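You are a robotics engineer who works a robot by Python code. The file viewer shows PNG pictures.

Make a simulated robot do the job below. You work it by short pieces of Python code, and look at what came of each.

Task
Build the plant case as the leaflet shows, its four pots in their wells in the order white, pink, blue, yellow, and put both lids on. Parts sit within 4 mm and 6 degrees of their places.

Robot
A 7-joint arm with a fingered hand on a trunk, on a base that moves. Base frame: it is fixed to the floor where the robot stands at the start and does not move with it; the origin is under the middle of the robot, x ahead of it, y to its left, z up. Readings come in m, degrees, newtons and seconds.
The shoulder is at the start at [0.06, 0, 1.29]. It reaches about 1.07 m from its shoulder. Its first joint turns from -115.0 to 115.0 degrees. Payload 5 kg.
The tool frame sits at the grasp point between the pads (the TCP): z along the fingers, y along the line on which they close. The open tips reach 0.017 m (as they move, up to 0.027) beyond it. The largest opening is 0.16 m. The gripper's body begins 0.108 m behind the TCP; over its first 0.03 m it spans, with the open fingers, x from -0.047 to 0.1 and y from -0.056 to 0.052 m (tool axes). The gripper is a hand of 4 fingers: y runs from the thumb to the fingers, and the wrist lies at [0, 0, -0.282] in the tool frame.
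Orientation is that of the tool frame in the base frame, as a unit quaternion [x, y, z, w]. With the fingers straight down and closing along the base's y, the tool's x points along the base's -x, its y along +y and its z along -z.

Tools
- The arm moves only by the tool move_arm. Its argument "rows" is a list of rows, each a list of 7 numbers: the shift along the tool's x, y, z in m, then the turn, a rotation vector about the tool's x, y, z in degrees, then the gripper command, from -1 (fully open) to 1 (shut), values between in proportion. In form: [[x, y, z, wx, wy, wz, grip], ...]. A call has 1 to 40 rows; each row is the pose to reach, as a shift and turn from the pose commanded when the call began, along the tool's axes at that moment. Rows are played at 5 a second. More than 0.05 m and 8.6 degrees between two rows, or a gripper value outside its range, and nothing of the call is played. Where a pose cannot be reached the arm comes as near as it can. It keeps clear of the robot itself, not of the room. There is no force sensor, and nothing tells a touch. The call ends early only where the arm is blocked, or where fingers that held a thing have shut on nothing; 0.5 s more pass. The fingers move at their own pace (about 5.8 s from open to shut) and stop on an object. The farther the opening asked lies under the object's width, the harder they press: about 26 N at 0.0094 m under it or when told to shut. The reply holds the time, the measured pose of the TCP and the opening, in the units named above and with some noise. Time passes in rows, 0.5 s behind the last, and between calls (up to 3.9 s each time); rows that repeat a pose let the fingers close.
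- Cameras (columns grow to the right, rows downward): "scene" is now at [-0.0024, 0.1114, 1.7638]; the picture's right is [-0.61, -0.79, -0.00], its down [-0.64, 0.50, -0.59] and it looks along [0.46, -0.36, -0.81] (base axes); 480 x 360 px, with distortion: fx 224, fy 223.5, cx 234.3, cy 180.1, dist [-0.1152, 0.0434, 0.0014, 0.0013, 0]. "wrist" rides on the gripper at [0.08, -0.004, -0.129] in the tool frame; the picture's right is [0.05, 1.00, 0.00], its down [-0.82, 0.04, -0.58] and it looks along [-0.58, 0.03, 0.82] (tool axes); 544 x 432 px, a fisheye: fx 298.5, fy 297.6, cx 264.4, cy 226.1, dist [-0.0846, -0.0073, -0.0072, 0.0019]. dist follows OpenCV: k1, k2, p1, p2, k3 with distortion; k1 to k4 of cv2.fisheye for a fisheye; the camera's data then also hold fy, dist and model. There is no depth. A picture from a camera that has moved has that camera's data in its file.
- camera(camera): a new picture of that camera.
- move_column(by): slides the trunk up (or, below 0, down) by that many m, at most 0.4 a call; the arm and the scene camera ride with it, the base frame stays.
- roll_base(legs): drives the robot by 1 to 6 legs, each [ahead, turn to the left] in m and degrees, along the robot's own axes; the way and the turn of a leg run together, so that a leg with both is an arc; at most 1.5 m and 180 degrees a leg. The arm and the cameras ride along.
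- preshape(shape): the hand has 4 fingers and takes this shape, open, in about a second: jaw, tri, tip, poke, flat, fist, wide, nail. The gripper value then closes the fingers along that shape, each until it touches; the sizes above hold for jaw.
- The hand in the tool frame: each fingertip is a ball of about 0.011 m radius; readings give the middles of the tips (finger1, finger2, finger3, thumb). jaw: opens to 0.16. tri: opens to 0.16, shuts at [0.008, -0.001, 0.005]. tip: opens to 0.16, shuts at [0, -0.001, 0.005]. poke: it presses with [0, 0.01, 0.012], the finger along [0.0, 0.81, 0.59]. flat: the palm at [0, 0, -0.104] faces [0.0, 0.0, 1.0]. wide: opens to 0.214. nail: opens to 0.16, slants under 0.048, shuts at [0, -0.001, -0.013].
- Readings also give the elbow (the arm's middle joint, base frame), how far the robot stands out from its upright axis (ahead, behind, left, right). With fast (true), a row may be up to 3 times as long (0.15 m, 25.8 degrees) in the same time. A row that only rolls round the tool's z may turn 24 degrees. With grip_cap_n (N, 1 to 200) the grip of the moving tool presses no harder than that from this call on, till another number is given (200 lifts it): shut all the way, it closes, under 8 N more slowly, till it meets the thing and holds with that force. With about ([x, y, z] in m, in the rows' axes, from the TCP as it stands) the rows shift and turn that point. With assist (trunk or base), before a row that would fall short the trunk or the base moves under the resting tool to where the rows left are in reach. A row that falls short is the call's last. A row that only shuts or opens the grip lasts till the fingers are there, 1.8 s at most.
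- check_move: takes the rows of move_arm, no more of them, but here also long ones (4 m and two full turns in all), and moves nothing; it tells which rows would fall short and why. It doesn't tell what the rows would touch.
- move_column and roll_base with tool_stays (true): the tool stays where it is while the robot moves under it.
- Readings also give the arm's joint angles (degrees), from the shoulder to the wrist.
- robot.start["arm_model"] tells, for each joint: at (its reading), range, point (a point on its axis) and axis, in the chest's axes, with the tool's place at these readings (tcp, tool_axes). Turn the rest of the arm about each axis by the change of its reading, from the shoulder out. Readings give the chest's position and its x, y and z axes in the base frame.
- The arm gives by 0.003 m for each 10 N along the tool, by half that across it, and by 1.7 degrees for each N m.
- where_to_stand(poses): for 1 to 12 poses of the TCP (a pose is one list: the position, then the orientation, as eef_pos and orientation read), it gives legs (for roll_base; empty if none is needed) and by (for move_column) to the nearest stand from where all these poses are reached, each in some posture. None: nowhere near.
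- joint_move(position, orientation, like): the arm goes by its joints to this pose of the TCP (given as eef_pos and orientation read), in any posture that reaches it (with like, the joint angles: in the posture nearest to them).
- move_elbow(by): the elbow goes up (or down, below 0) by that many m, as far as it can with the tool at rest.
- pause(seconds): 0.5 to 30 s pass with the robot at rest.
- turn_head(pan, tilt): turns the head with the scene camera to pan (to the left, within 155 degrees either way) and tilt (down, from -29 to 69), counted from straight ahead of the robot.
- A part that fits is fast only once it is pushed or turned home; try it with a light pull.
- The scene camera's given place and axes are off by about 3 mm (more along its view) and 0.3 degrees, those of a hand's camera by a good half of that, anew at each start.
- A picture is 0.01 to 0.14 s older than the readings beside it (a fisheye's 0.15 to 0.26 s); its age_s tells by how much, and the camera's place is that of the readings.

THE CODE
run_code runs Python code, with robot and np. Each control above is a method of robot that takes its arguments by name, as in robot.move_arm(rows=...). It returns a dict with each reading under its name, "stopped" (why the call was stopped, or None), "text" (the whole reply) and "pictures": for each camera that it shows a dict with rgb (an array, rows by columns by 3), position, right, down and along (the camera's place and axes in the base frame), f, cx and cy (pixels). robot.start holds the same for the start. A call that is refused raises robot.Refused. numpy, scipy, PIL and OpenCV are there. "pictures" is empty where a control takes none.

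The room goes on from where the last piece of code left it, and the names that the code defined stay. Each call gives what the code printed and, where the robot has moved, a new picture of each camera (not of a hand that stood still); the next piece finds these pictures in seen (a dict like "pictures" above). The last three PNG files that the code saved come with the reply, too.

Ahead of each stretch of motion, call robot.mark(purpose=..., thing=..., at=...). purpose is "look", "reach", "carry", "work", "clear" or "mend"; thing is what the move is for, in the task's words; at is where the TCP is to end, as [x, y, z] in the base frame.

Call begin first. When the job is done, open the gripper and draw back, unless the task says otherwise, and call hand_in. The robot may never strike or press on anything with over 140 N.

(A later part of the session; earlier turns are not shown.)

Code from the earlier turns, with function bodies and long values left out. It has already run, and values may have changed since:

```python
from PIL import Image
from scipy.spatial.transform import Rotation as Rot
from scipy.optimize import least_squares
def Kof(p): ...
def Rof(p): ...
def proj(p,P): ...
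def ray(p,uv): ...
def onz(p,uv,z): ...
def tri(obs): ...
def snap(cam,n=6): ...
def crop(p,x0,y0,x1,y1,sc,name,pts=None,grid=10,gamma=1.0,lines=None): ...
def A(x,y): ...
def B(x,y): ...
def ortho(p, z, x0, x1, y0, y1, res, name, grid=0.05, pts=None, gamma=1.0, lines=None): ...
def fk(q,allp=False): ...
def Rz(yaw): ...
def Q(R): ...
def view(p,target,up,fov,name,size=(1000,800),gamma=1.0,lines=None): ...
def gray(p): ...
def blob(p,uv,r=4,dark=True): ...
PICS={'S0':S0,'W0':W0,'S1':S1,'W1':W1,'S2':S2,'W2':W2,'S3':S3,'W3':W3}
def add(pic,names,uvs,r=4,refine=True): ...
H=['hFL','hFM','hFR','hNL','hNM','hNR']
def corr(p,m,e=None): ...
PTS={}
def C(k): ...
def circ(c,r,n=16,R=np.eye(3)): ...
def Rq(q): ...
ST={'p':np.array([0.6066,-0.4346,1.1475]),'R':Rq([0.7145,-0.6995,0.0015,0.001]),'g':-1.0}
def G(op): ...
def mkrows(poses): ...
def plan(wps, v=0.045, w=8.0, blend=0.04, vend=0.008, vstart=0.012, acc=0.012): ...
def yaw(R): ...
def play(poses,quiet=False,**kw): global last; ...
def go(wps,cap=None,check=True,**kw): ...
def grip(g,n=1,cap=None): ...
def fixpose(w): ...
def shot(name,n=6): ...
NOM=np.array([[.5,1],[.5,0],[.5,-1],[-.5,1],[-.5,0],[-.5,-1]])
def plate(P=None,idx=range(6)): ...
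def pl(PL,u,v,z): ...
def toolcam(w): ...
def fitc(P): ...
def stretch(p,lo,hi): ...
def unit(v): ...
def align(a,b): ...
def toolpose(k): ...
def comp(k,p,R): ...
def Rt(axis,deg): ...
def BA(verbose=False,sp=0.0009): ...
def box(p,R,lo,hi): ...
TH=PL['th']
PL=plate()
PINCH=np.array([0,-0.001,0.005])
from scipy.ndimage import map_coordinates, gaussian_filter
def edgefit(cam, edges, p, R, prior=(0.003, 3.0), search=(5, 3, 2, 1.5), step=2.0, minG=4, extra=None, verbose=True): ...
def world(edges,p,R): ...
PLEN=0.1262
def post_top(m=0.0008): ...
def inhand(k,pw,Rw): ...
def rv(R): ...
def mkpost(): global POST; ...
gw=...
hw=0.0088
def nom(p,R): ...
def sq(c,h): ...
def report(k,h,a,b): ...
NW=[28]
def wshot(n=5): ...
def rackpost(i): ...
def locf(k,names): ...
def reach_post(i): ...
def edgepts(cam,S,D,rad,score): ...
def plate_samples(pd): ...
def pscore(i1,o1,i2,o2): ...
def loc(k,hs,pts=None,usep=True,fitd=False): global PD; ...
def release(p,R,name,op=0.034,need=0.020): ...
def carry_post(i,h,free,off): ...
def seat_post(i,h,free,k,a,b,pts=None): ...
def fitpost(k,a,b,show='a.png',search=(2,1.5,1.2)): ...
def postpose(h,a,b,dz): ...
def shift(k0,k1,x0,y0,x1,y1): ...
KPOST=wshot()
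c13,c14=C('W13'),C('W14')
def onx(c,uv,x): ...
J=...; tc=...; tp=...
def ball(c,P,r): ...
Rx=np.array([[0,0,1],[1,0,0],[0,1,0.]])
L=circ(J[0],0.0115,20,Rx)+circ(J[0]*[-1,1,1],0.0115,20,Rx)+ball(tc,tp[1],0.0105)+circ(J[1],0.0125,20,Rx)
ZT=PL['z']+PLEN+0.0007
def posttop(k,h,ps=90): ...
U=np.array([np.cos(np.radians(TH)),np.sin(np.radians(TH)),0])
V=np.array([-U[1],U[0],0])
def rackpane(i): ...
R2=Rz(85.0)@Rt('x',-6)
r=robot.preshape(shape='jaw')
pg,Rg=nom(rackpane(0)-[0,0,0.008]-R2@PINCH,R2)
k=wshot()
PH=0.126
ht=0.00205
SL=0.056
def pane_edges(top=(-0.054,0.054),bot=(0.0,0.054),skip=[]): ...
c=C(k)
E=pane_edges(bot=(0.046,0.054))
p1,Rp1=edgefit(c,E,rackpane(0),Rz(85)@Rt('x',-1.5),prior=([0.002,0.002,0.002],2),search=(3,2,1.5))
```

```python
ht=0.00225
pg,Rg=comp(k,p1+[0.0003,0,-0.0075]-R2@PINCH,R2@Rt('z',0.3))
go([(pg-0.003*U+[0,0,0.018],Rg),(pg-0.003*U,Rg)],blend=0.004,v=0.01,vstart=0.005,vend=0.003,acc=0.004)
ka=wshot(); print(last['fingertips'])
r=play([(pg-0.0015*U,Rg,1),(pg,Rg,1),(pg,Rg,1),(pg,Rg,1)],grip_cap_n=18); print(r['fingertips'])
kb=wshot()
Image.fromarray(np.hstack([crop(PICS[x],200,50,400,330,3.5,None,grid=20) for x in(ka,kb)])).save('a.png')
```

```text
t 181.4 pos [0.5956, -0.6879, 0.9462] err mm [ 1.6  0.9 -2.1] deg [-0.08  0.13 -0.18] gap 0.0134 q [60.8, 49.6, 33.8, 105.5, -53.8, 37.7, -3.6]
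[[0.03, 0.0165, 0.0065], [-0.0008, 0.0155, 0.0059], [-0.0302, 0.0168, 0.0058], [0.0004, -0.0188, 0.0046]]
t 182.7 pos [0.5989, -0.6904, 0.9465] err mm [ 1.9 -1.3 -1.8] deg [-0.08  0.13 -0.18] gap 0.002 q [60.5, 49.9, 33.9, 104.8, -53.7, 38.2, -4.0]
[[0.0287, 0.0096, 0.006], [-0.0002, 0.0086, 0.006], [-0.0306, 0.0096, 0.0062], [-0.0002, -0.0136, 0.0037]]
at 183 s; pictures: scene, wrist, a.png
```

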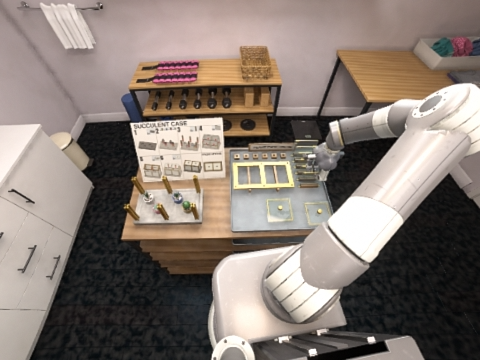

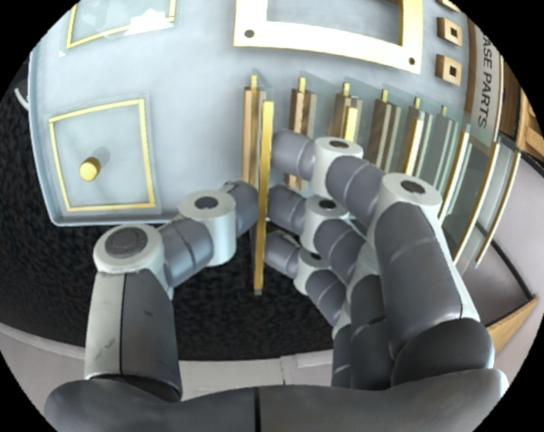

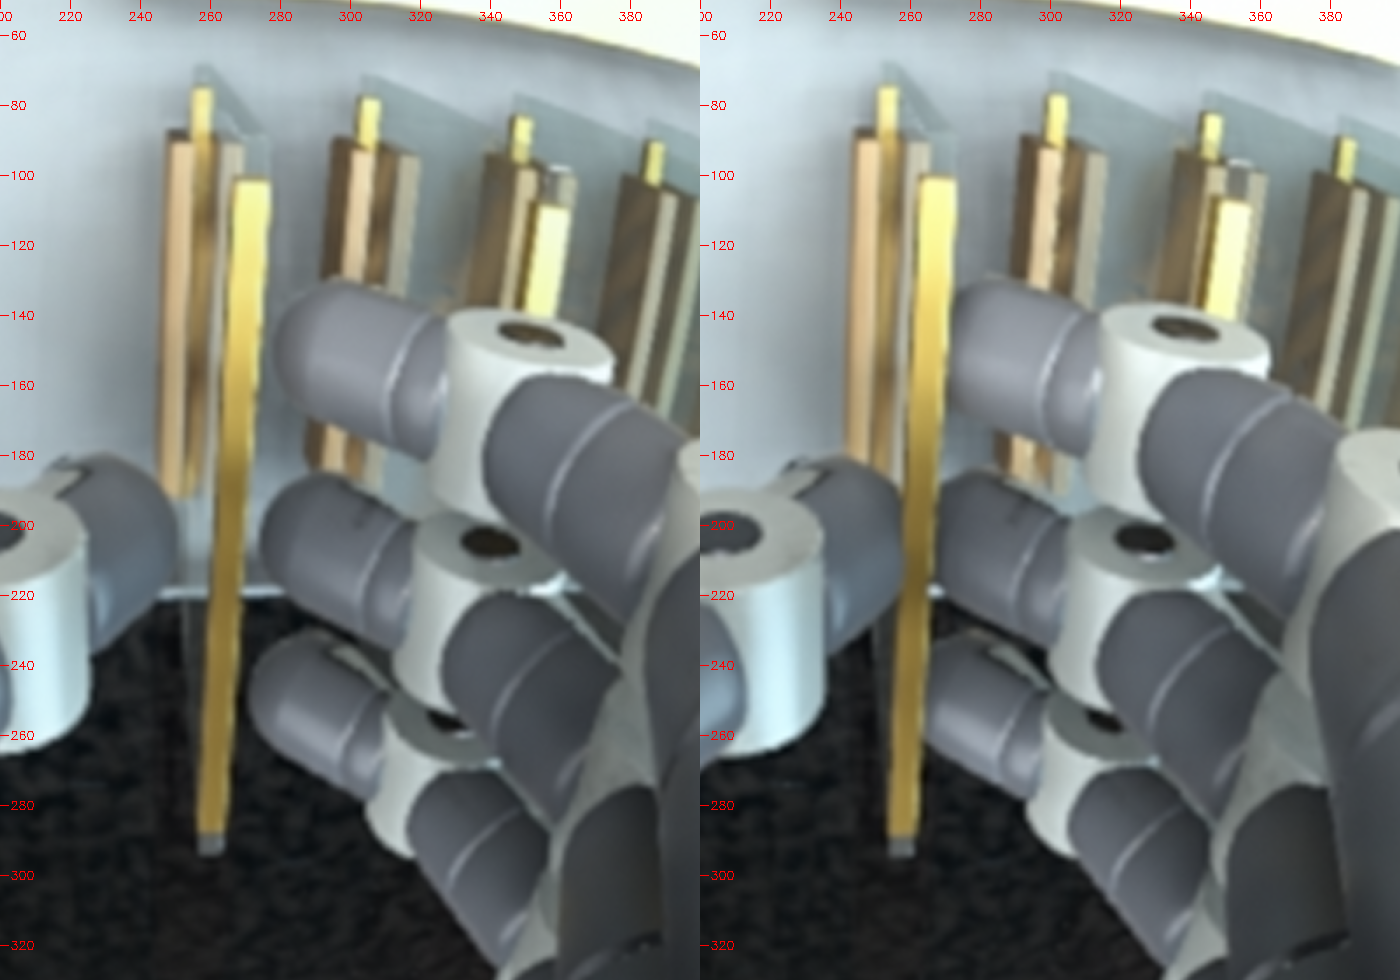

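```python
EH=pane_edges(bot=(-0.035,0.054))
def fitpane(k,a,b,show='a.png',search=(6,3,2,1.5),E=None,prior=([0.002,0.002,0.002],3)):
    E=E or EH; tc=toolcam(PICS[k]); a,b=edgefit(tc,E,a,b,prior=prior,search=search); print('pane in hand',a,rv(b),'bottom',a+b@[0,0,PH])
    if show: crop(tc,215,45,305,320,4.5,show,lines=world(E,a,b),grid=20)
    return a,b
SLOT={'nr':('hNM','hNR',90),'nl':('hNL','hNM',90),'fr':('hFM','hFR',90),'fl':('hFL','hFM',90),'l':('hNL','hFL',180),'r':('hNR','hFR',180)}
def slotpose(sl):
    h0,h1,ps=SLOT[sl]; n=(NOM[H.index(h0)]+NOM[H.index(h1)])/2*0.135; return pl(PL,n[0],n[1],ZT),Rz(ps+PL['th'])
def panepose(sl,a,b,dz,sp=None):
    c0,Ro=sp or slotpose(sl); R=Ro@b.T; return c0+[0,0,dz]-R@(a+b@[0,0,PH]),R
a,b=fitpane(kb,[0,0,-0.003],Rt('x',4),None,search=(3,2,1.5),E=pane_edges(bot=(0.046,0.054)))
p,R=nom(*panepose('nr',a,b,0.02)); p0=ST['p'].copy()
robot.mark(purpose='carry',thing='pane 1',at=list(p-[0,0,0.146]))
go([(p0+[-0.002,0,0.06],ST['R']),(p0+[-0.04,0.12,0.19],R),(p+[0,0,0.02],R),(p,R)],blend=[0.025,0.08,0.015],vstart=0.004,vend=0.004,acc=0.006,v=0.04)
k=wshot(8); print(last['fingertips']); a,b=fitpane(k,a,b); loc(k,[])
def postlines(hs): return sum([world(post_top(0),PTS[h]*[1,1,0]+[0,0,ZT],Rz(90+PL['th'])) for h in hs],[])
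crop(C(k),180,0,450,260,5,'b.png',lines=postlines(H),grid=20)
```

```text
fit: used 214 of 215 median px 0.2
pane in hand [-0.0001 -0.0002 -0.0041] [ 4.5  -0.18 -0.04] bottom [-0.0005 -0.01    0.1215]
t 188.2 pos [0.4971, -0.071, 1.1199] err mm [1.1 0.7 1.1] deg [ 0.13 -0.04 -0.18] gap 0.0019 q [1.6, 29.2, 52.4, 113.3, -50.8, 58.9, 60.3]
[[0.0297, 0.0091, 0.0058], [-0.0002, 0.0086, 0.006], [-0.0297, 0.0085, 0.0053], [-0.0002, -0.0136, 0.0037]]
fit: used 282 of 302 median px 0.2
pane in hand [ 0.0003  0.0001 -0.0064] [ 6.29  1.54 -0.22] bottom [ 0.0036 -0.0137  0.1188]
loc 0 75 [ 0.61 -0.33 -0.2 ] res px [] 0.07
at 188 s; pictures: scene, wrist, a.png, b.png
```

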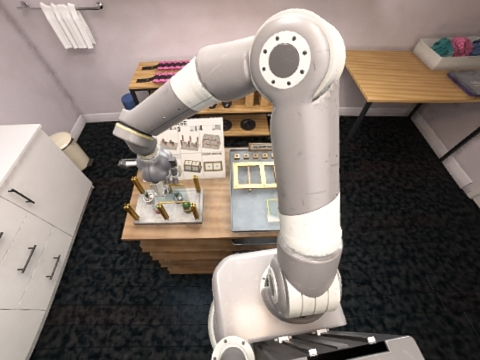

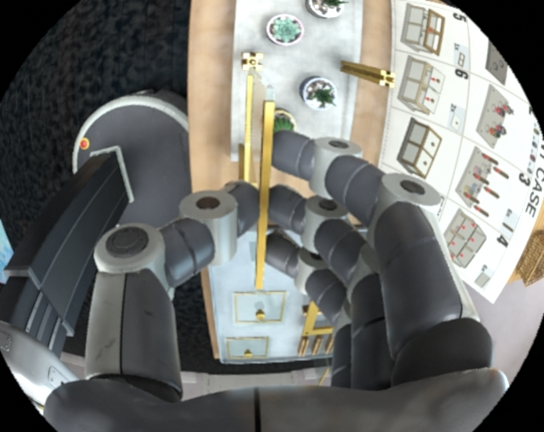

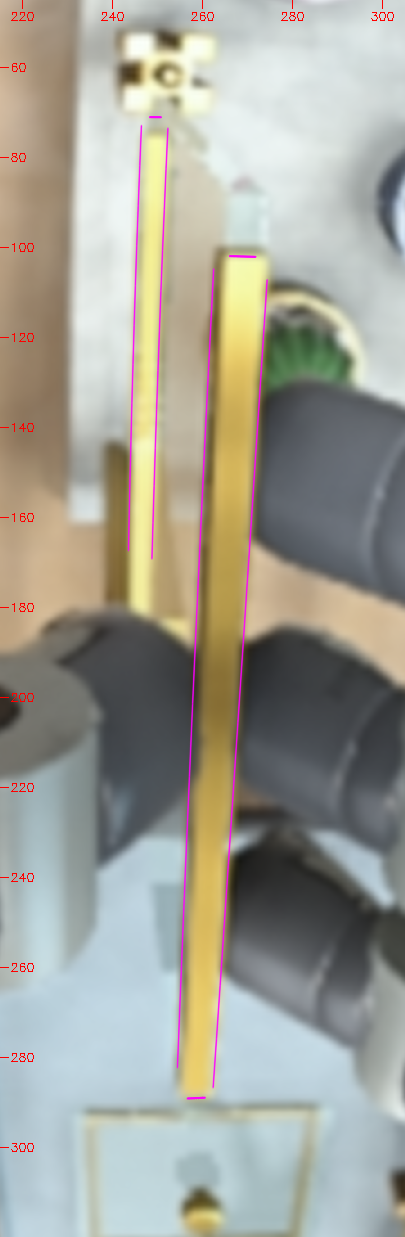

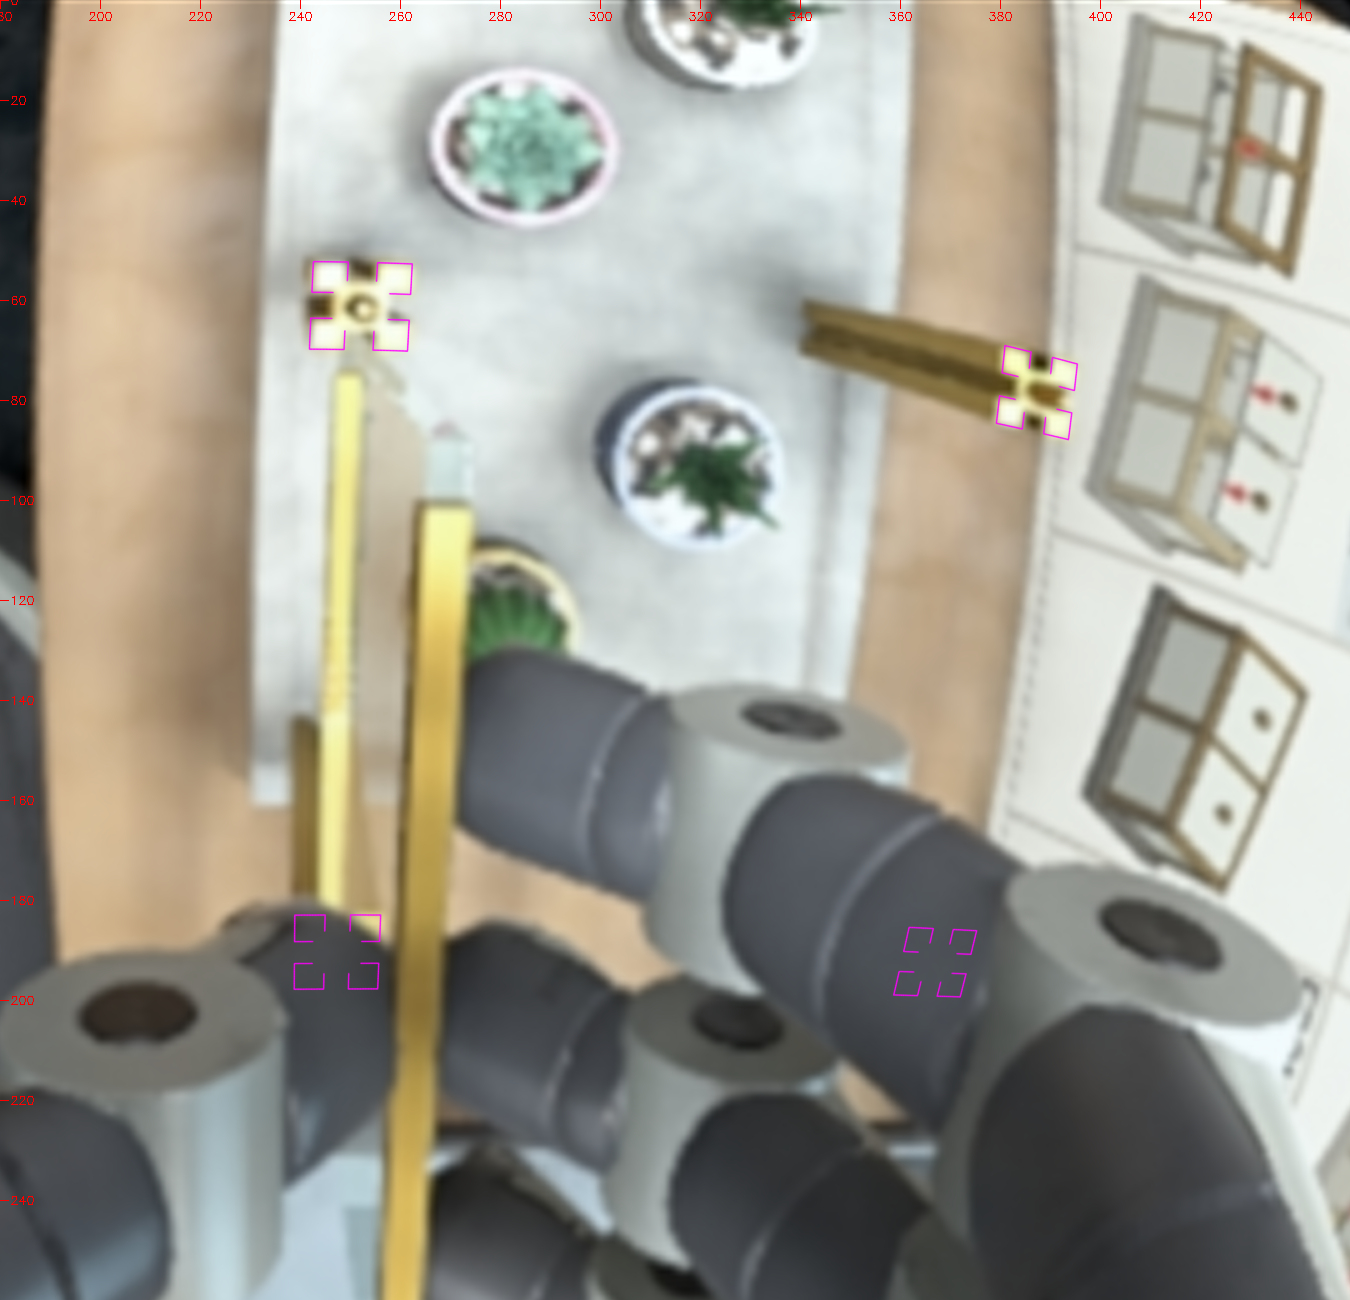

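```python
def prof(im,u,n,ts):
    q=u[:,None]+n[:,None]*ts[None,:,None]; return map_coordinates(im,[q[...,1],q[...,0]],order=1,mode='nearest')
def step_edge(im,u,n,rad):
    # falling edge along n
    ts=np.arange(-rad,rad+.01,0.1); g=(prof(im,u,n,ts-0.9)+prof(im,u,n,ts-0.4)-prof(im,u,n,ts+0.4)-prof(im,u,n,ts+0.9))/2
    k=g.argmax(1); gm=g[np.arange(len(k)),k]; w=np.clip(g-0.7*gm[:,None],0,None)*(np.abs(ts[None]-ts[k][:,None])<1.5)
    return (w*ts).sum(1)/np.maximum(w.sum(1),1e-9),gm*(k>0)*(k<len(ts)-1)
def fitpane(k,a,b,show='a.png',bot=(-0.038,0.053),rads=(5,2.5,2),verbose=True):
    tc=toolcam(PICS[k]); I=tc['rgb'].astype(np.float32); Y=(I[...,0]+I[...,1])/2-0.75*I[...,2]
    a=np.array(a,float); x=np.zeros(6); pose=lambda x:(a+x[:3],b@Rot.from_rotvec(x[3:]).as_matrix())
    xt=np.linspace(-0.053,0.053,50); xb=np.arange(bot[0],bot[1],0.002)
    Lp=np.r_[np.c_[xt,-0.00205+0*xt,0.002+0*xt],np.c_[xb,-0.00205+0*xb,PH-0.003+0*xb]]; Rp=np.r_[np.c_[xt,0.00205+0*xt,0*xt],np.c_[xb,0.00205+0*xb,PH-0.004+0*xb]]
    En=np.array([[SL,0,0.0005],[-SL,0,0],[SL,0,PH-0.0035]]); Ed=np.array([[1,0,0],[-1,0,0],[1,0,0.]])
    for rad in rads:
        p,R=pose(x); P=lambda X:proj(tc,p+X@R.T)
        ul,ur=P(Lp),P(Rp); d=P(Lp+[1e-4,0,0])-ul; d/=np.linalg.norm(d,axis=1)[:,None]; n=np.c_[-d[:,1],d[:,0]]; n*=np.sign(((ur-ul)*n).sum(1))[:,None]
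        tl,gl=step_edge(Y,ul,-n,rad); tr,gr=step_edge(Y,ur,n,rad); ok=(gl>5)&(gr>5)&(np.abs(tl+tr)<2.2)
        cen=(ul+ur)/2+n*((tr-tl)/2)[:,None]
        ue=P(En); de=P(En+1e-4*Ed)-ue; de/=np.linalg.norm(de,axis=1)[:,None]; side=np.c_[-de[:,1],de[:,0]]
        rs=[step_edge(Y,ue+side*o,de,3.5) for o in(-0.8,0,0.8)]; te=np.mean([r[0] for r in rs],0); ge=np.mean([r[1] for r in rs],0); end=ue+de*te[:,None]; oke=(ge>6)*(rad<4)
        def f(x):
            p,R=pose(x); P=lambda X:proj(tc,p+X@R.T)
            return np.r_[(((P(Lp)+P(Rp))/2-cen)*n).sum(1)*ok/0.4,((P(En)-end)*de).sum(1)*oke/0.15,x[:3]/0.002,x[3:]/np.radians([3,0.5,2])]
        o=least_squares(f,x,x_scale=1e-3,loss='soft_l1'); x=o.x
    a,b=pose(x)
    if verbose: print('pane in hand',a,rv(b),'bottom',a+b@[0,0,PH],'used',ok[:50].sum(),ok[50:].sum(),'ends',np.round(ge),np.round(o.fun[-9:-6]*.15,2),'med',np.round(np.median(np.abs(o.fun[:-9][ok]))*.4,2))
    if show: crop(tc,215,45,305,320,4.5,show,lines=world(EH,a,b),grid=20)
    return a,b
def topcentre(k,h,rads=(3,2,1.8)):
    c=C(k); g=c['rgb'].astype(np.float32)[...,:2].mean(2); p0=pl(PL,*(NOM[H.index(h)]*0.135),ZT); R=Rz(90+PL['th']); S=[];N=[]
    for s_ in(1,-1):
        for t in(1,-1):
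            for q in(0.0042,0.0057,0.0072): S+=[[s_*hw,t*q,0],[t*q,s_*hw,0]]; N+=[[s_,0,0],[0,s_,0]]
            for q in(0.0063,0.0075): S+=[[s_*q,t*gw,0],[t*gw,s_*q,0]]; N+=[[0,-t,0],[-t,0,0]]
    S=np.array(S)@R.T; N=np.array(N)@R.T; x=np.zeros(3); I=c['rgb'].astype(np.float32); Y=g-0.5*I[...,2]
    for rad in rads:
        X=lambda x:p0+[x[0],x[1],0]+S+N*x[2]
        u=proj(c,X(x)); n=proj(c,X(x)+1e-4*N)-u; n/=np.linalg.norm(n,axis=1)[:,None]; t,gm=step_edge(Y,u,n,rad); tg=u+n*t[:,None]; w=np.clip(gm/20,0,1)*(gm>6)
        x=least_squares(lambda x:np.r_[((proj(c,X(x))-tg)*n).sum(1)*w/0.3,x/[0.003,0.003,0.0003]],x,x_scale=1e-3,loss='soft_l1').x
    return p0+[x[0],x[1],0],x*1000,(w>0).sum()
def panereport(k,sl,a,b,sp=None):
    c0,Ro=sp or slotpose(sl); pt,Rt_=toolpose(k)
    E=[Ro.T@(pt+Rt_@(a+b@[s_*0.062,0,PH])-c0)-[s_*0.062,0,0] for s_ in(1,-1)]
    print('corners (along, across, down) mm',np.round(E[0]*1000,2),np.round(E[1]*1000,2),'lean',rv(Ro.T@Rt_@b)); return E
a0,b0=fitpane(kb,[0,0,-0.004],Rt('x',4.5),None,bot=(0.047,0.054))
a,b=fitpane(k,a0,b0)
for h in['hNM','hFM']: print(h,topcentre(k,h))
panereport(k,'nr',a,b)
pt,Rt_=toolpose(k); tp=topcentre(k,'hNM')[0]
crop(C(k),230,45,285,110,16,'b.png',lines=world(post_top(0),tp,Rz(90+TH))+box(pt+Rt_@a,Rt_@b,[-0.062,-0.002,0],[0.062,0.002,PH]))
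```

```text
pane in hand [ 0.0003 -0.0002 -0.0045] [ 4.62 -0.18  0.06] bottom [-0.0001 -0.0103  0.1211] used 50 4 ends [32. 26. 31.] [-0. -0.  0.] med 0.1
pane in hand [-0.0001  0.0004 -0.0042] [ 6.34 -0.01  0.01] bottom [-0.0002 -0.0135  0.121 ] used 49 46 ends [28. 36. 24.] [ 0.  0. -0.] med 0.1
hNM (array([ 0.5031, -0.0045,  0.9764]), array([ 0.3819, -0.1162,  0.0332]), np.int64(40))
hFM (array([ 0.6371, -0.0166,  0.9764]), array([-0.0822, -0.1257,  0.0804]), np.int64(40))
corners (along, across, down) mm [  0.4   -2.34 -21.8 ] [  0.4   -2.65 -21.58] lean [1.75 0.1  0.14]
at 188 s; pictures: a.png, b.png
```

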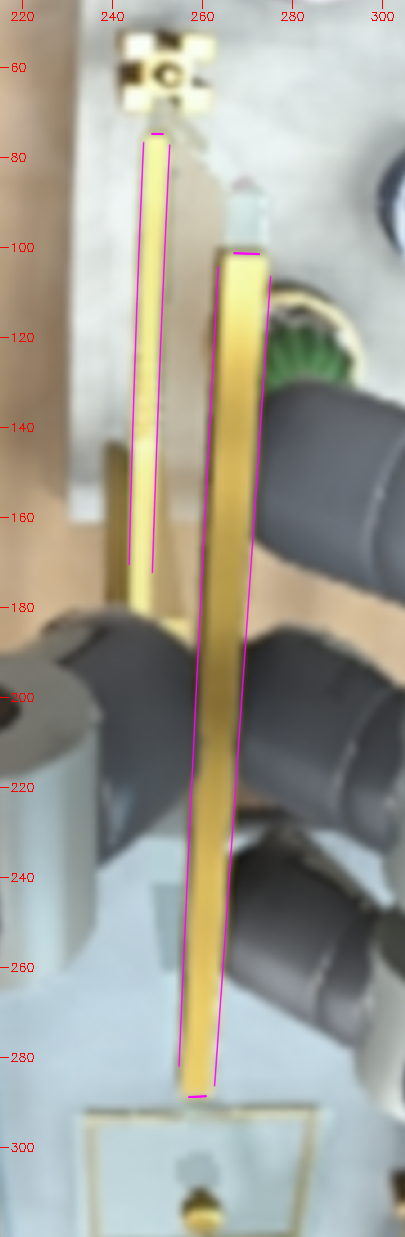

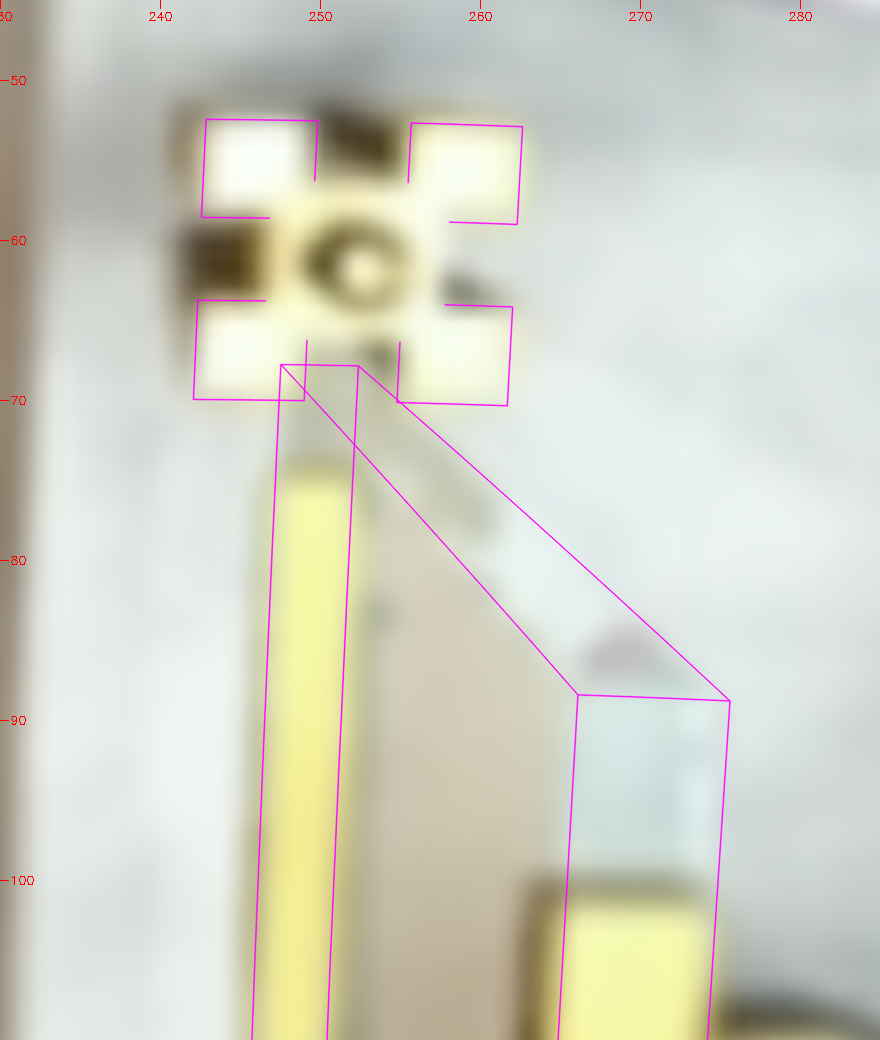

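```python
NEAR={'nr':'hNM','nl':'hNL','fr':'hFM','fl':'hFL','l':'hNL','r':'hNR'}
def seenslot(k,sl):
    c0,Ro=slotpose(sl); tp,d,n=topcentre(k,NEAR[sl]); print('post top off',np.round(d,2),n); return (c0+[d[0]/1000,d[1]/1000,0],Ro),tp
def look_pane(sl,a,b,name='b.png'):
    k=wshot(8); a,b=fitpane(k,a,b,None); loc(k,[]); sp,tp=seenslot(k,sl); E=panereport(k,sl,a,b,sp); pt,Rt_=toolpose(k)
    o1=crop(C(k),230,45,285,110,10,None,lines=world(post_top(0),tp,Rz(90+TH))+box(pt+Rt_@a,Rt_@b,[-0.056,-0.002,PH-0.004],[0.056,0.002,PH-0.004])); o2=crop(C(k),230,45,285,110,10,None); o3=crop(C(k),230,150,270,215,10,None,lines=postlines(H))
    Image.fromarray(np.hstack([o1,o2,o3])).save(name); return k,a,b,sp,E
sp,tp=seenslot(k,'nr'); p,R=comp(k,*panepose('nr',a,b,0.003,sp))
robot.mark(purpose='work',thing='pane 1',at=list(p-[0,0,0.129]))
go([(p+[0,0,0.006],R),(p,R)],blend=0.003,v=0.007,vstart=0.004,vend=0.002,acc=0.003)
k,a,b,sp,E=look_pane('nr',a,b)
```

```text
post top off [ 0.38 -0.12  0.03] 40
t 189.3 pos [0.496, -0.0707, 1.1006] err mm [0.8 1.2 0.4] deg [0.12 0.08 0.32] gap 0.0019 q [0.1, 30.3, 51.3, 115.4, -54.4, 55.6, 65.5]
pane in hand [-0.0004  0.0005 -0.0035] [ 6.33 -0.5   0.14] bottom [-0.0015 -0.0134  0.1218] used 50 37 ends [31. 34.  6.] [ 0.  0. -0.] med 0.17
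loc 0 73 [ 1.54 -1.46  0.53] res px [] 0.08 
post top off [ 0.21 -0.26  0.01] 40
corners (along, across, down) mm [-1.82  0.71 -1.81] [-1.82  1.12 -2.88] lean [-0.   -0.49 -0.19]
at 189 s; pictures: scene, wrist, b.png
```

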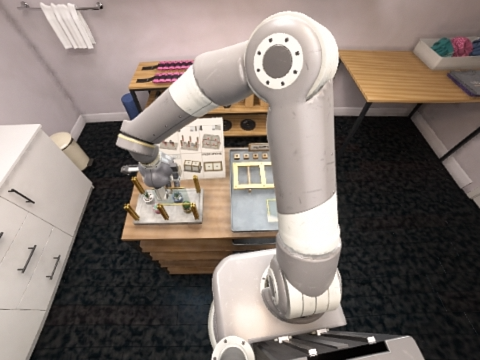

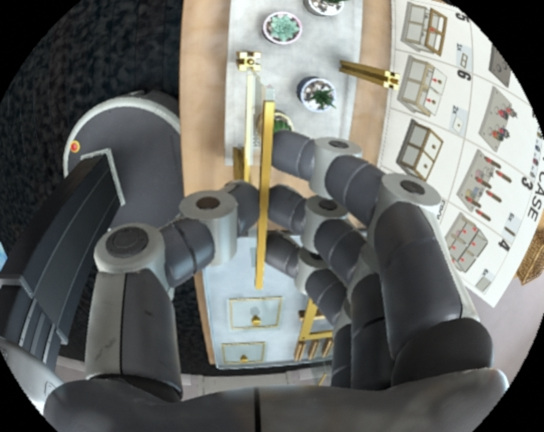

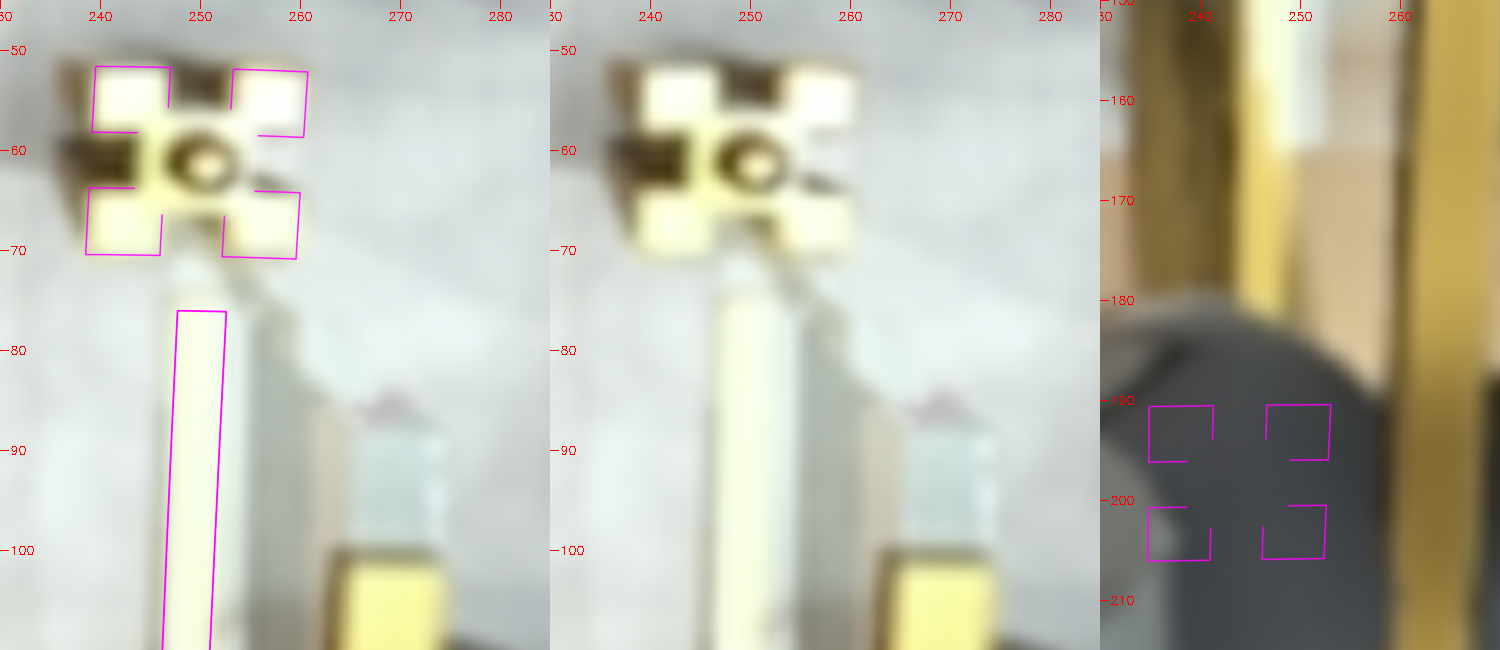

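```python
kH='W%d'%(NW[0]-1); a,b=fitpane(kH,a0,b0,None)
E=panereport(k,'nr',a,b,sp)
def look_pane(sl,a,b,name='b.png',refit=True):
    k=wshot(8); a2,b2=fitpane(k,a,b,None)
    if refit: a,b=a2,b2
    loc(k,[]); sp,tp=seenslot(k,sl); E=panereport(k,sl,a,b,sp); pt,Rt_=toolpose(k)
    o1=crop(C(k),230,45,285,110,10,None,lines=world(post_top(0),tp,Rz(90+TH))+box(pt+Rt_@a,Rt_@b,[-0.056,-0.002,PH-0.004],[0.056,0.002,PH-0.004])); o2=crop(C(k),230,45,285,110,10,None); o3=crop(C(k),230,150,270,215,10,None,lines=postlines(H))
    Image.fromarray(np.hstack([o1,o2,o3])).save(name); return k,a,b,sp,E
p,R=comp(k,*panepose('nr',a,b,0.002,sp))
play([(p,R,1)])
k,a,b,sp,E=look_pane('nr',a,b,refit=False)
```

```text
pane in hand [-0.0001  0.0004 -0.0042] [ 6.34 -0.01  0.01] bottom [-0.0002 -0.0135  0.121 ] used 49 46 ends [28. 36. 24.] [ 0.  0. -0.] med 0.1
corners (along, across, down) mm [-0.49  0.39 -3.1 ] [-0.49  1.14 -3.11] lean [ 0.01 -0.   -0.34]
t 189.8 pos [0.4943, -0.0707, 1.0989] err mm [-0.1  0.7 -0.2] deg [0.07 0.02 0.01] gap 0.0019 q [-0.2, 30.4, 51.0, 115.5, -54.5, 55.4, 66.2]
pane in hand [-0.0004  0.0005 -0.0036] [ 6.26 -0.44  0.13] bottom [-0.0013 -0.0133  0.1217] used 50 33 ends [29. 35.  5.] [ 0.  0. -0.] med 0.19
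loc 0 73 [ 2.48 -1.1   0.78] res px [] 0.11 
post top off [ 0.27 -0.06  0.02] 40
corners (along, across, down) mm [-0.55  0.33 -1.6 ] [-0.55 -0.13 -1.75] lean [-0.01 -0.07  0.21]
at 190 s; pictures: scene, wrist, b.png
```

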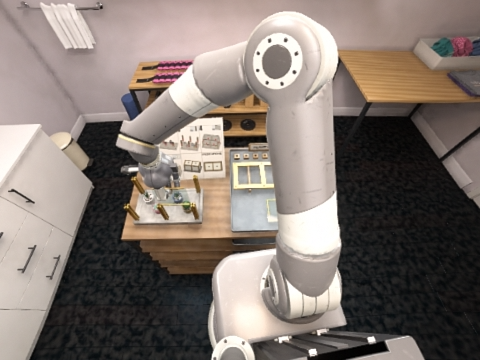

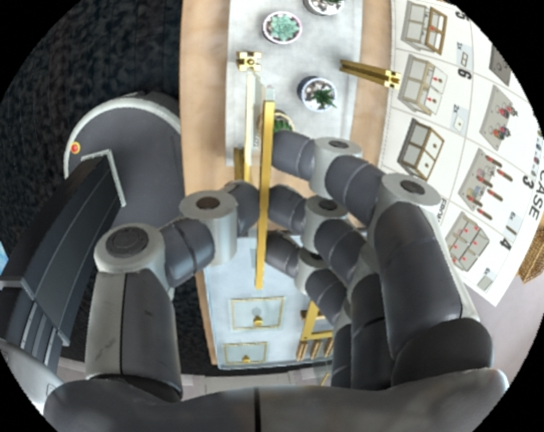

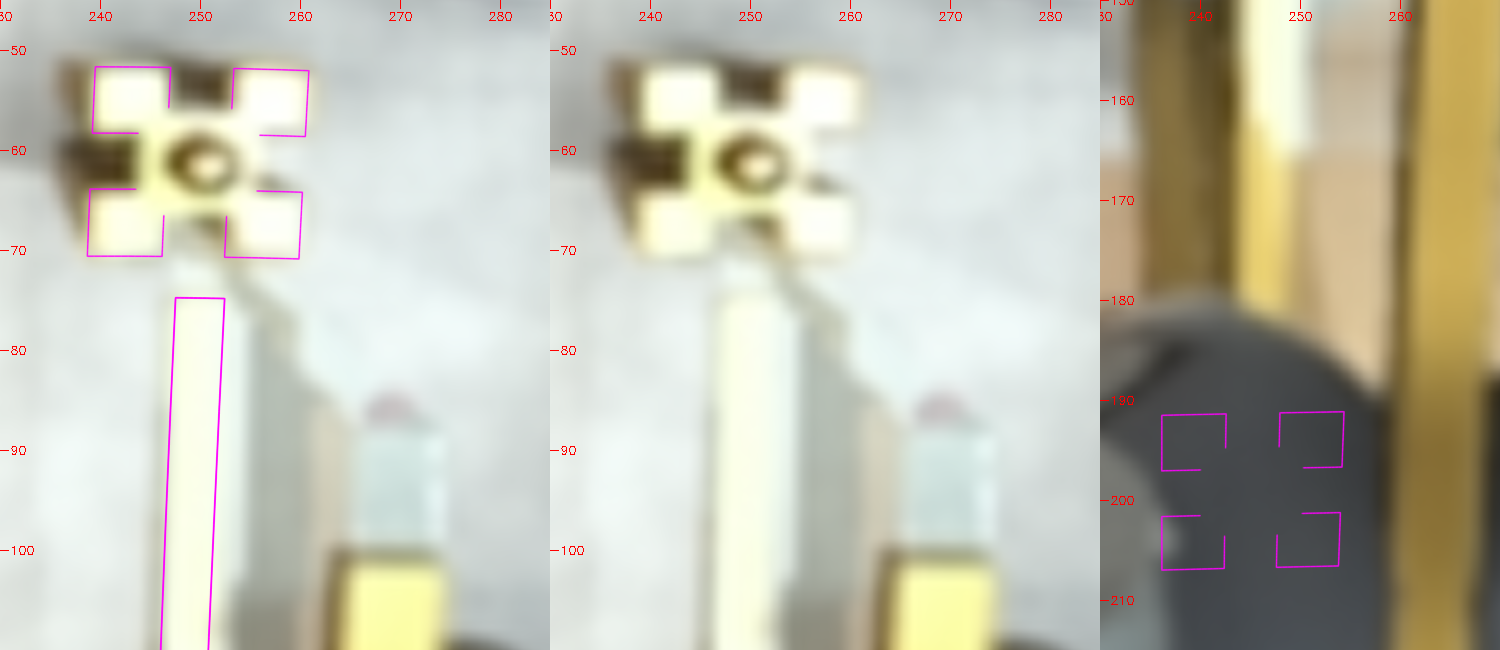

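```python
Ro=sp[1]; p=ST['p']+0.0004*Ro[:,0]-0.0001*Ro[:,1]; R=ST['R']
play([(p-[0,0,0.001],R,1),(p-[0,0,0.0035],R,1),(p-[0,0,0.006],R,1)])
k,a,b,sp,E=look_pane('nr',a,b,refit=False); print(last['fingertips'])
```

```text
t 190.8 pos [0.4966, -0.0701, 1.0922] err mm [ 2.2  0.9 -0.9] deg [-0.09  0.02 -0.08] gap 0.0019 q [-0.8, 30.9, 50.4, 115.6, -55.0, 54.8, 67.0]
pane in hand [-0.0006  0.0005 -0.0029] [ 6.24 -0.91  0.2 ] bottom [-0.0026 -0.0132  0.1224] used 50 45 ends [30. 34.  5.] [ 0.  0. -0.] med 0.18
loc 0 71 [-0.37 -1.07  1.69] res px [] 0.08 
post top off [ 0.46  0.31 -0.05] 40
corners (along, across, down) mm [-0.41 -0.62  4.22] [-0.41 -1.17  4.04] lean [ 0.04 -0.08  0.25]
[[0.0297, 0.0091, 0.0058], [-0.0002, 0.0086, 0.006], [-0.0297, 0.0085, 0.0053], [-0.0002, -0.0136, 0.0037]]
at 191 s; pictures: scene, wrist, b.png
```

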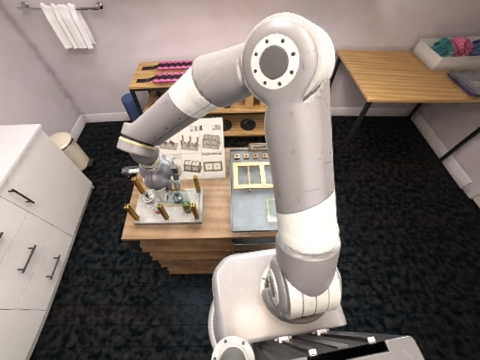

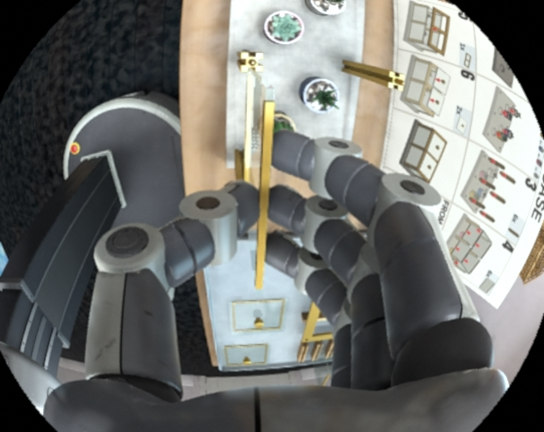

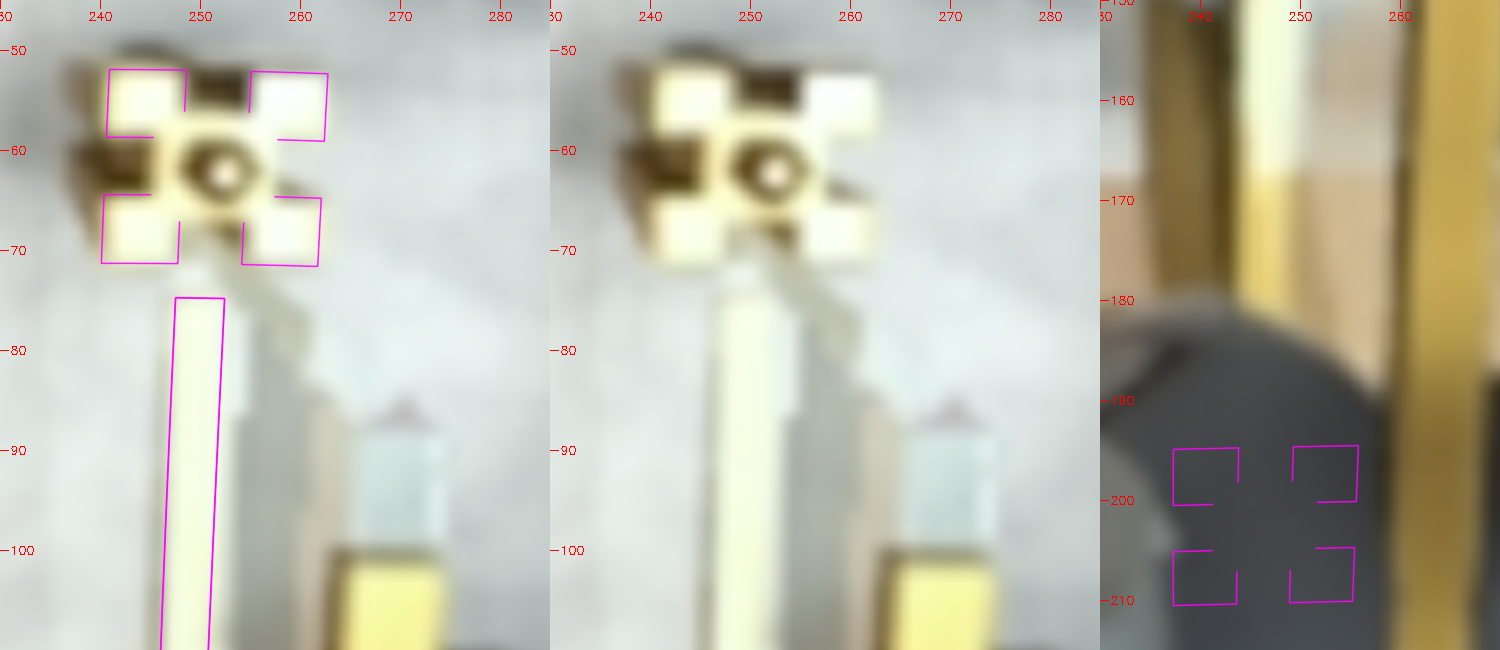

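```python
p=ST['p']+0.0006*Ro[:,1]+0.0002*Ro[:,0]+[0,0,0.0042]   # lower edge level with the post tops
go([(p-[0,0,0.015],R),(p-[0,0,0.122],R)],blend=0.005,v=0.014,vstart=0.005,vend=0.003,acc=0.002)
k=wshot(8); a2,b2=fitpane(k,a,b); loc(k,[]); sp2,tp=seenslot(k,'nr'); panereport(k,'nr',a2,b2); print(last['fingertips'],(toolpose(k)[0]-ST['p'])*1000)
crop(C(k),200,30,400,340,4,'b.png',grid=20)
```

```text
t 193.8 pos [0.4957, -0.0723, 0.9755] err mm [ 0.7 -1.5  0.2] deg [-0.09  0.02 -0.08] gap 0.002 q [-10.2, 42.6, 38.3, 116.6, -66.6, 42.3, 83.3]
pane in hand [-0.0003  0.0004 -0.0039] [ 6.4  -0.08  0.02] bottom [-0.0005 -0.0136  0.1213] used 50 40 ends [43. 31.  0.] [0. 0. 0.] med 0.09
loc 0 57 [ 0.96 -0.07  0.6 ] res px [] 0.08 
post top off [ 0.28 -0.24 -0.23] 40
corners (along, across, down) mm [ -1.34   0.31 122.44] [ -1.34  -0.16 122.11] lean [ 0.08 -0.16  0.22]
[[0.0297, 0.0091, 0.0058], [-0.0002, 0.0086, 0.006], [-0.0297, 0.0085, 0.0053], [-0.0002, -0.0136, 0.0037]] [ 1.8549 -1.5639  0.8362]
at 194 s; pictures: scene, wrist, a.png, b.png
```

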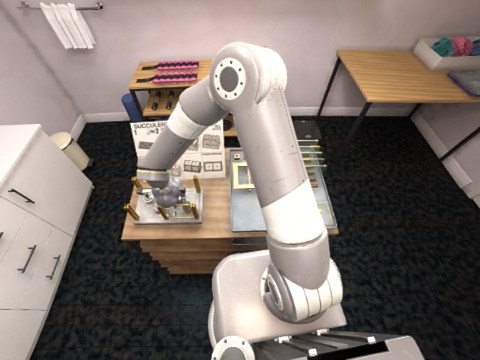

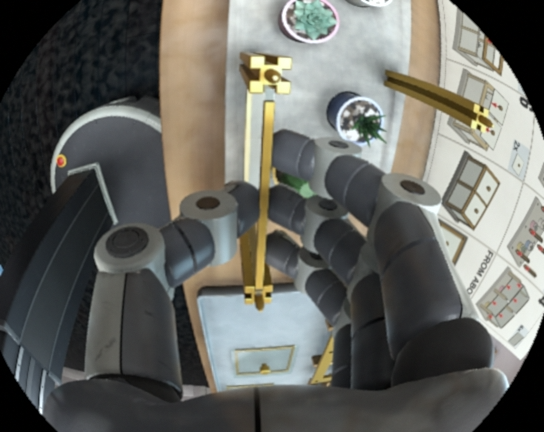

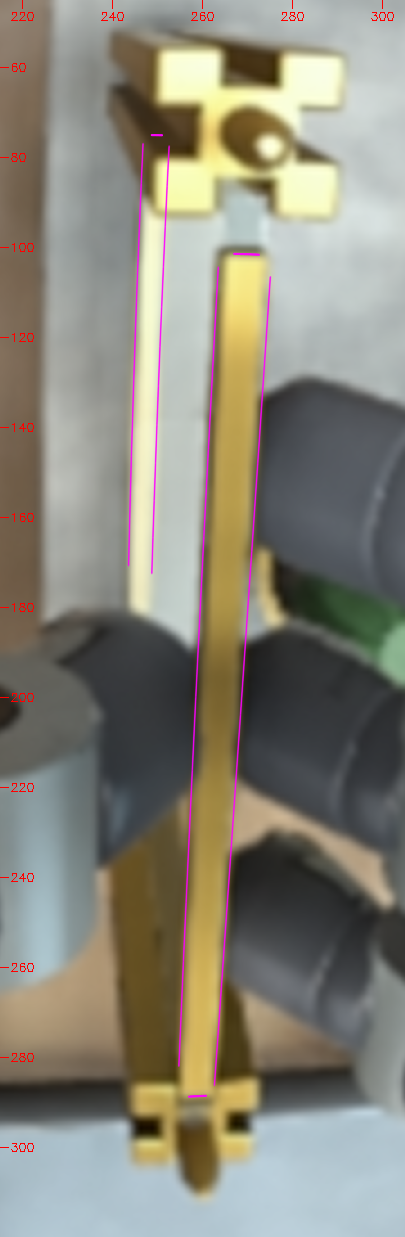

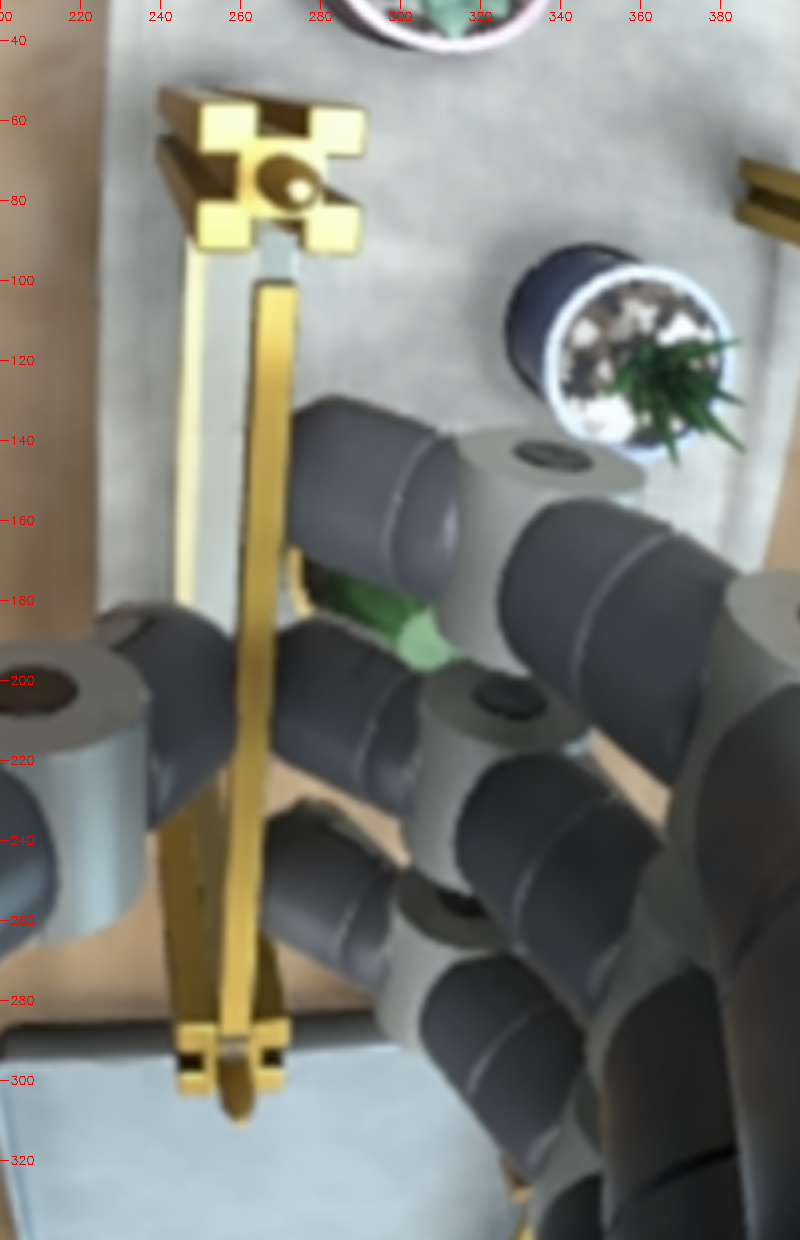

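```python
p=p+0.001*Ro[:,0]
go([(p-[0,0,0.132],R)],v=0.004,vstart=0.003,vend=0.002)
k=wshot(8); a2,b2=fitpane(k,a,b); loc(k,[]); panereport(k,'nr',a2,b2); print(last['fingertips'],(toolpose(k)[0]-ST['p'])*1000)
```

```text
t 194.5 pos [0.4962, -0.07, 0.9697] err mm [ 1.1 -0.2  4.4] deg [ 0.12 -0.24  0.26] gap 0.0021 q [-11.0, 43.3, 37.6, 116.3, -67.1, 41.7, 84.1]
pane in hand [-0.0001  0.0005 -0.0046] [ 6.49 -0.02 -0.02] bottom [-0.0002 -0.0138  0.1206] used 50 37 ends [43. 43.  0.] [-0. -0.  0.] med 0.08
loc 0 57 [ 0.46 -0.67  0.09] res px [] 0.08 
corners (along, across, down) mm [  0.83   0.02 127.89] [  0.83  -0.15 127.98] lean [0.01 0.04 0.08]
[[0.0297, 0.0091, 0.0058], [-0.0002, 0.0086, 0.006], [-0.0297, 0.0085, 0.0053], [0.0002, -0.0119, 0.0032]] [ 1.6176 -0.914   4.5487]
at 195 s; pictures: scene, wrist, a.png
```

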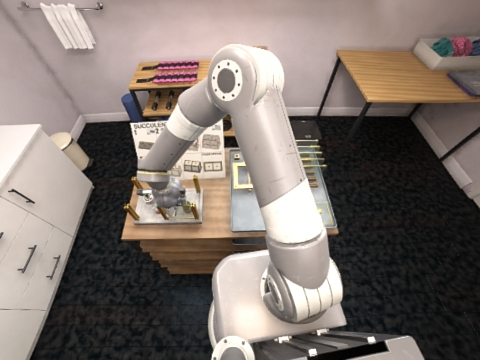

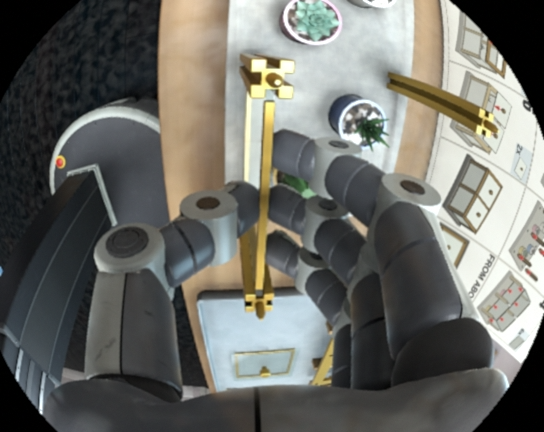

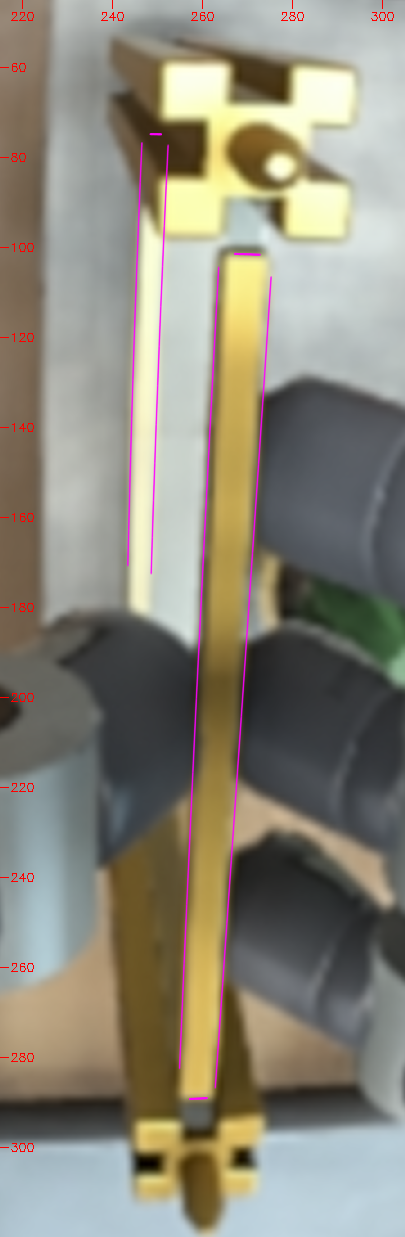

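```python
go([(ST['p']*[1,1,0]+[0,0,0.9715],R)],v=0.004,vstart=0.003,vend=0.002)
k=wshot(8); a2,b2=fitpane(k,a,b,None); loc(k,[]); panereport(k,'nr',a2,b2); print(last['fingertips'],(toolpose(k)[0]-ST['p'])*1000)
```

```text
t 195.2 pos [0.4951, -0.0709, 0.9706] err mm [ 0.  -1.1 -0.9] deg [-0.02 -0.06  0.17] gap 0.002 q [-10.8, 43.0, 37.8, 116.4, -66.8, 42.0, 83.7]
pane in hand [-0.0002  0.0005 -0.0045] [ 6.5  -0.04 -0.01] bottom [-0.0003 -0.0138  0.1207] used 50 37 ends [43. 43.  0.] [-0. -0.  0.] med 0.08
loc 0 57 [ 1.58  0.48 -0.1 ] res px [] 0.09 
corners (along, across, down) mm [  1.01  -0.11 127.41] [  1.01  -0.32 127.31] lean [ 0.12 -0.05  0.1 ]
[[0.0297, 0.0091, 0.0058], [-0.0002, 0.0086, 0.006], [-0.0297, 0.0085, 0.0053], [0.0002, -0.0119, 0.0032]] [ 1.7253 -0.5479 -1.0334]
at 195 s; pictures: scene, wrist
```

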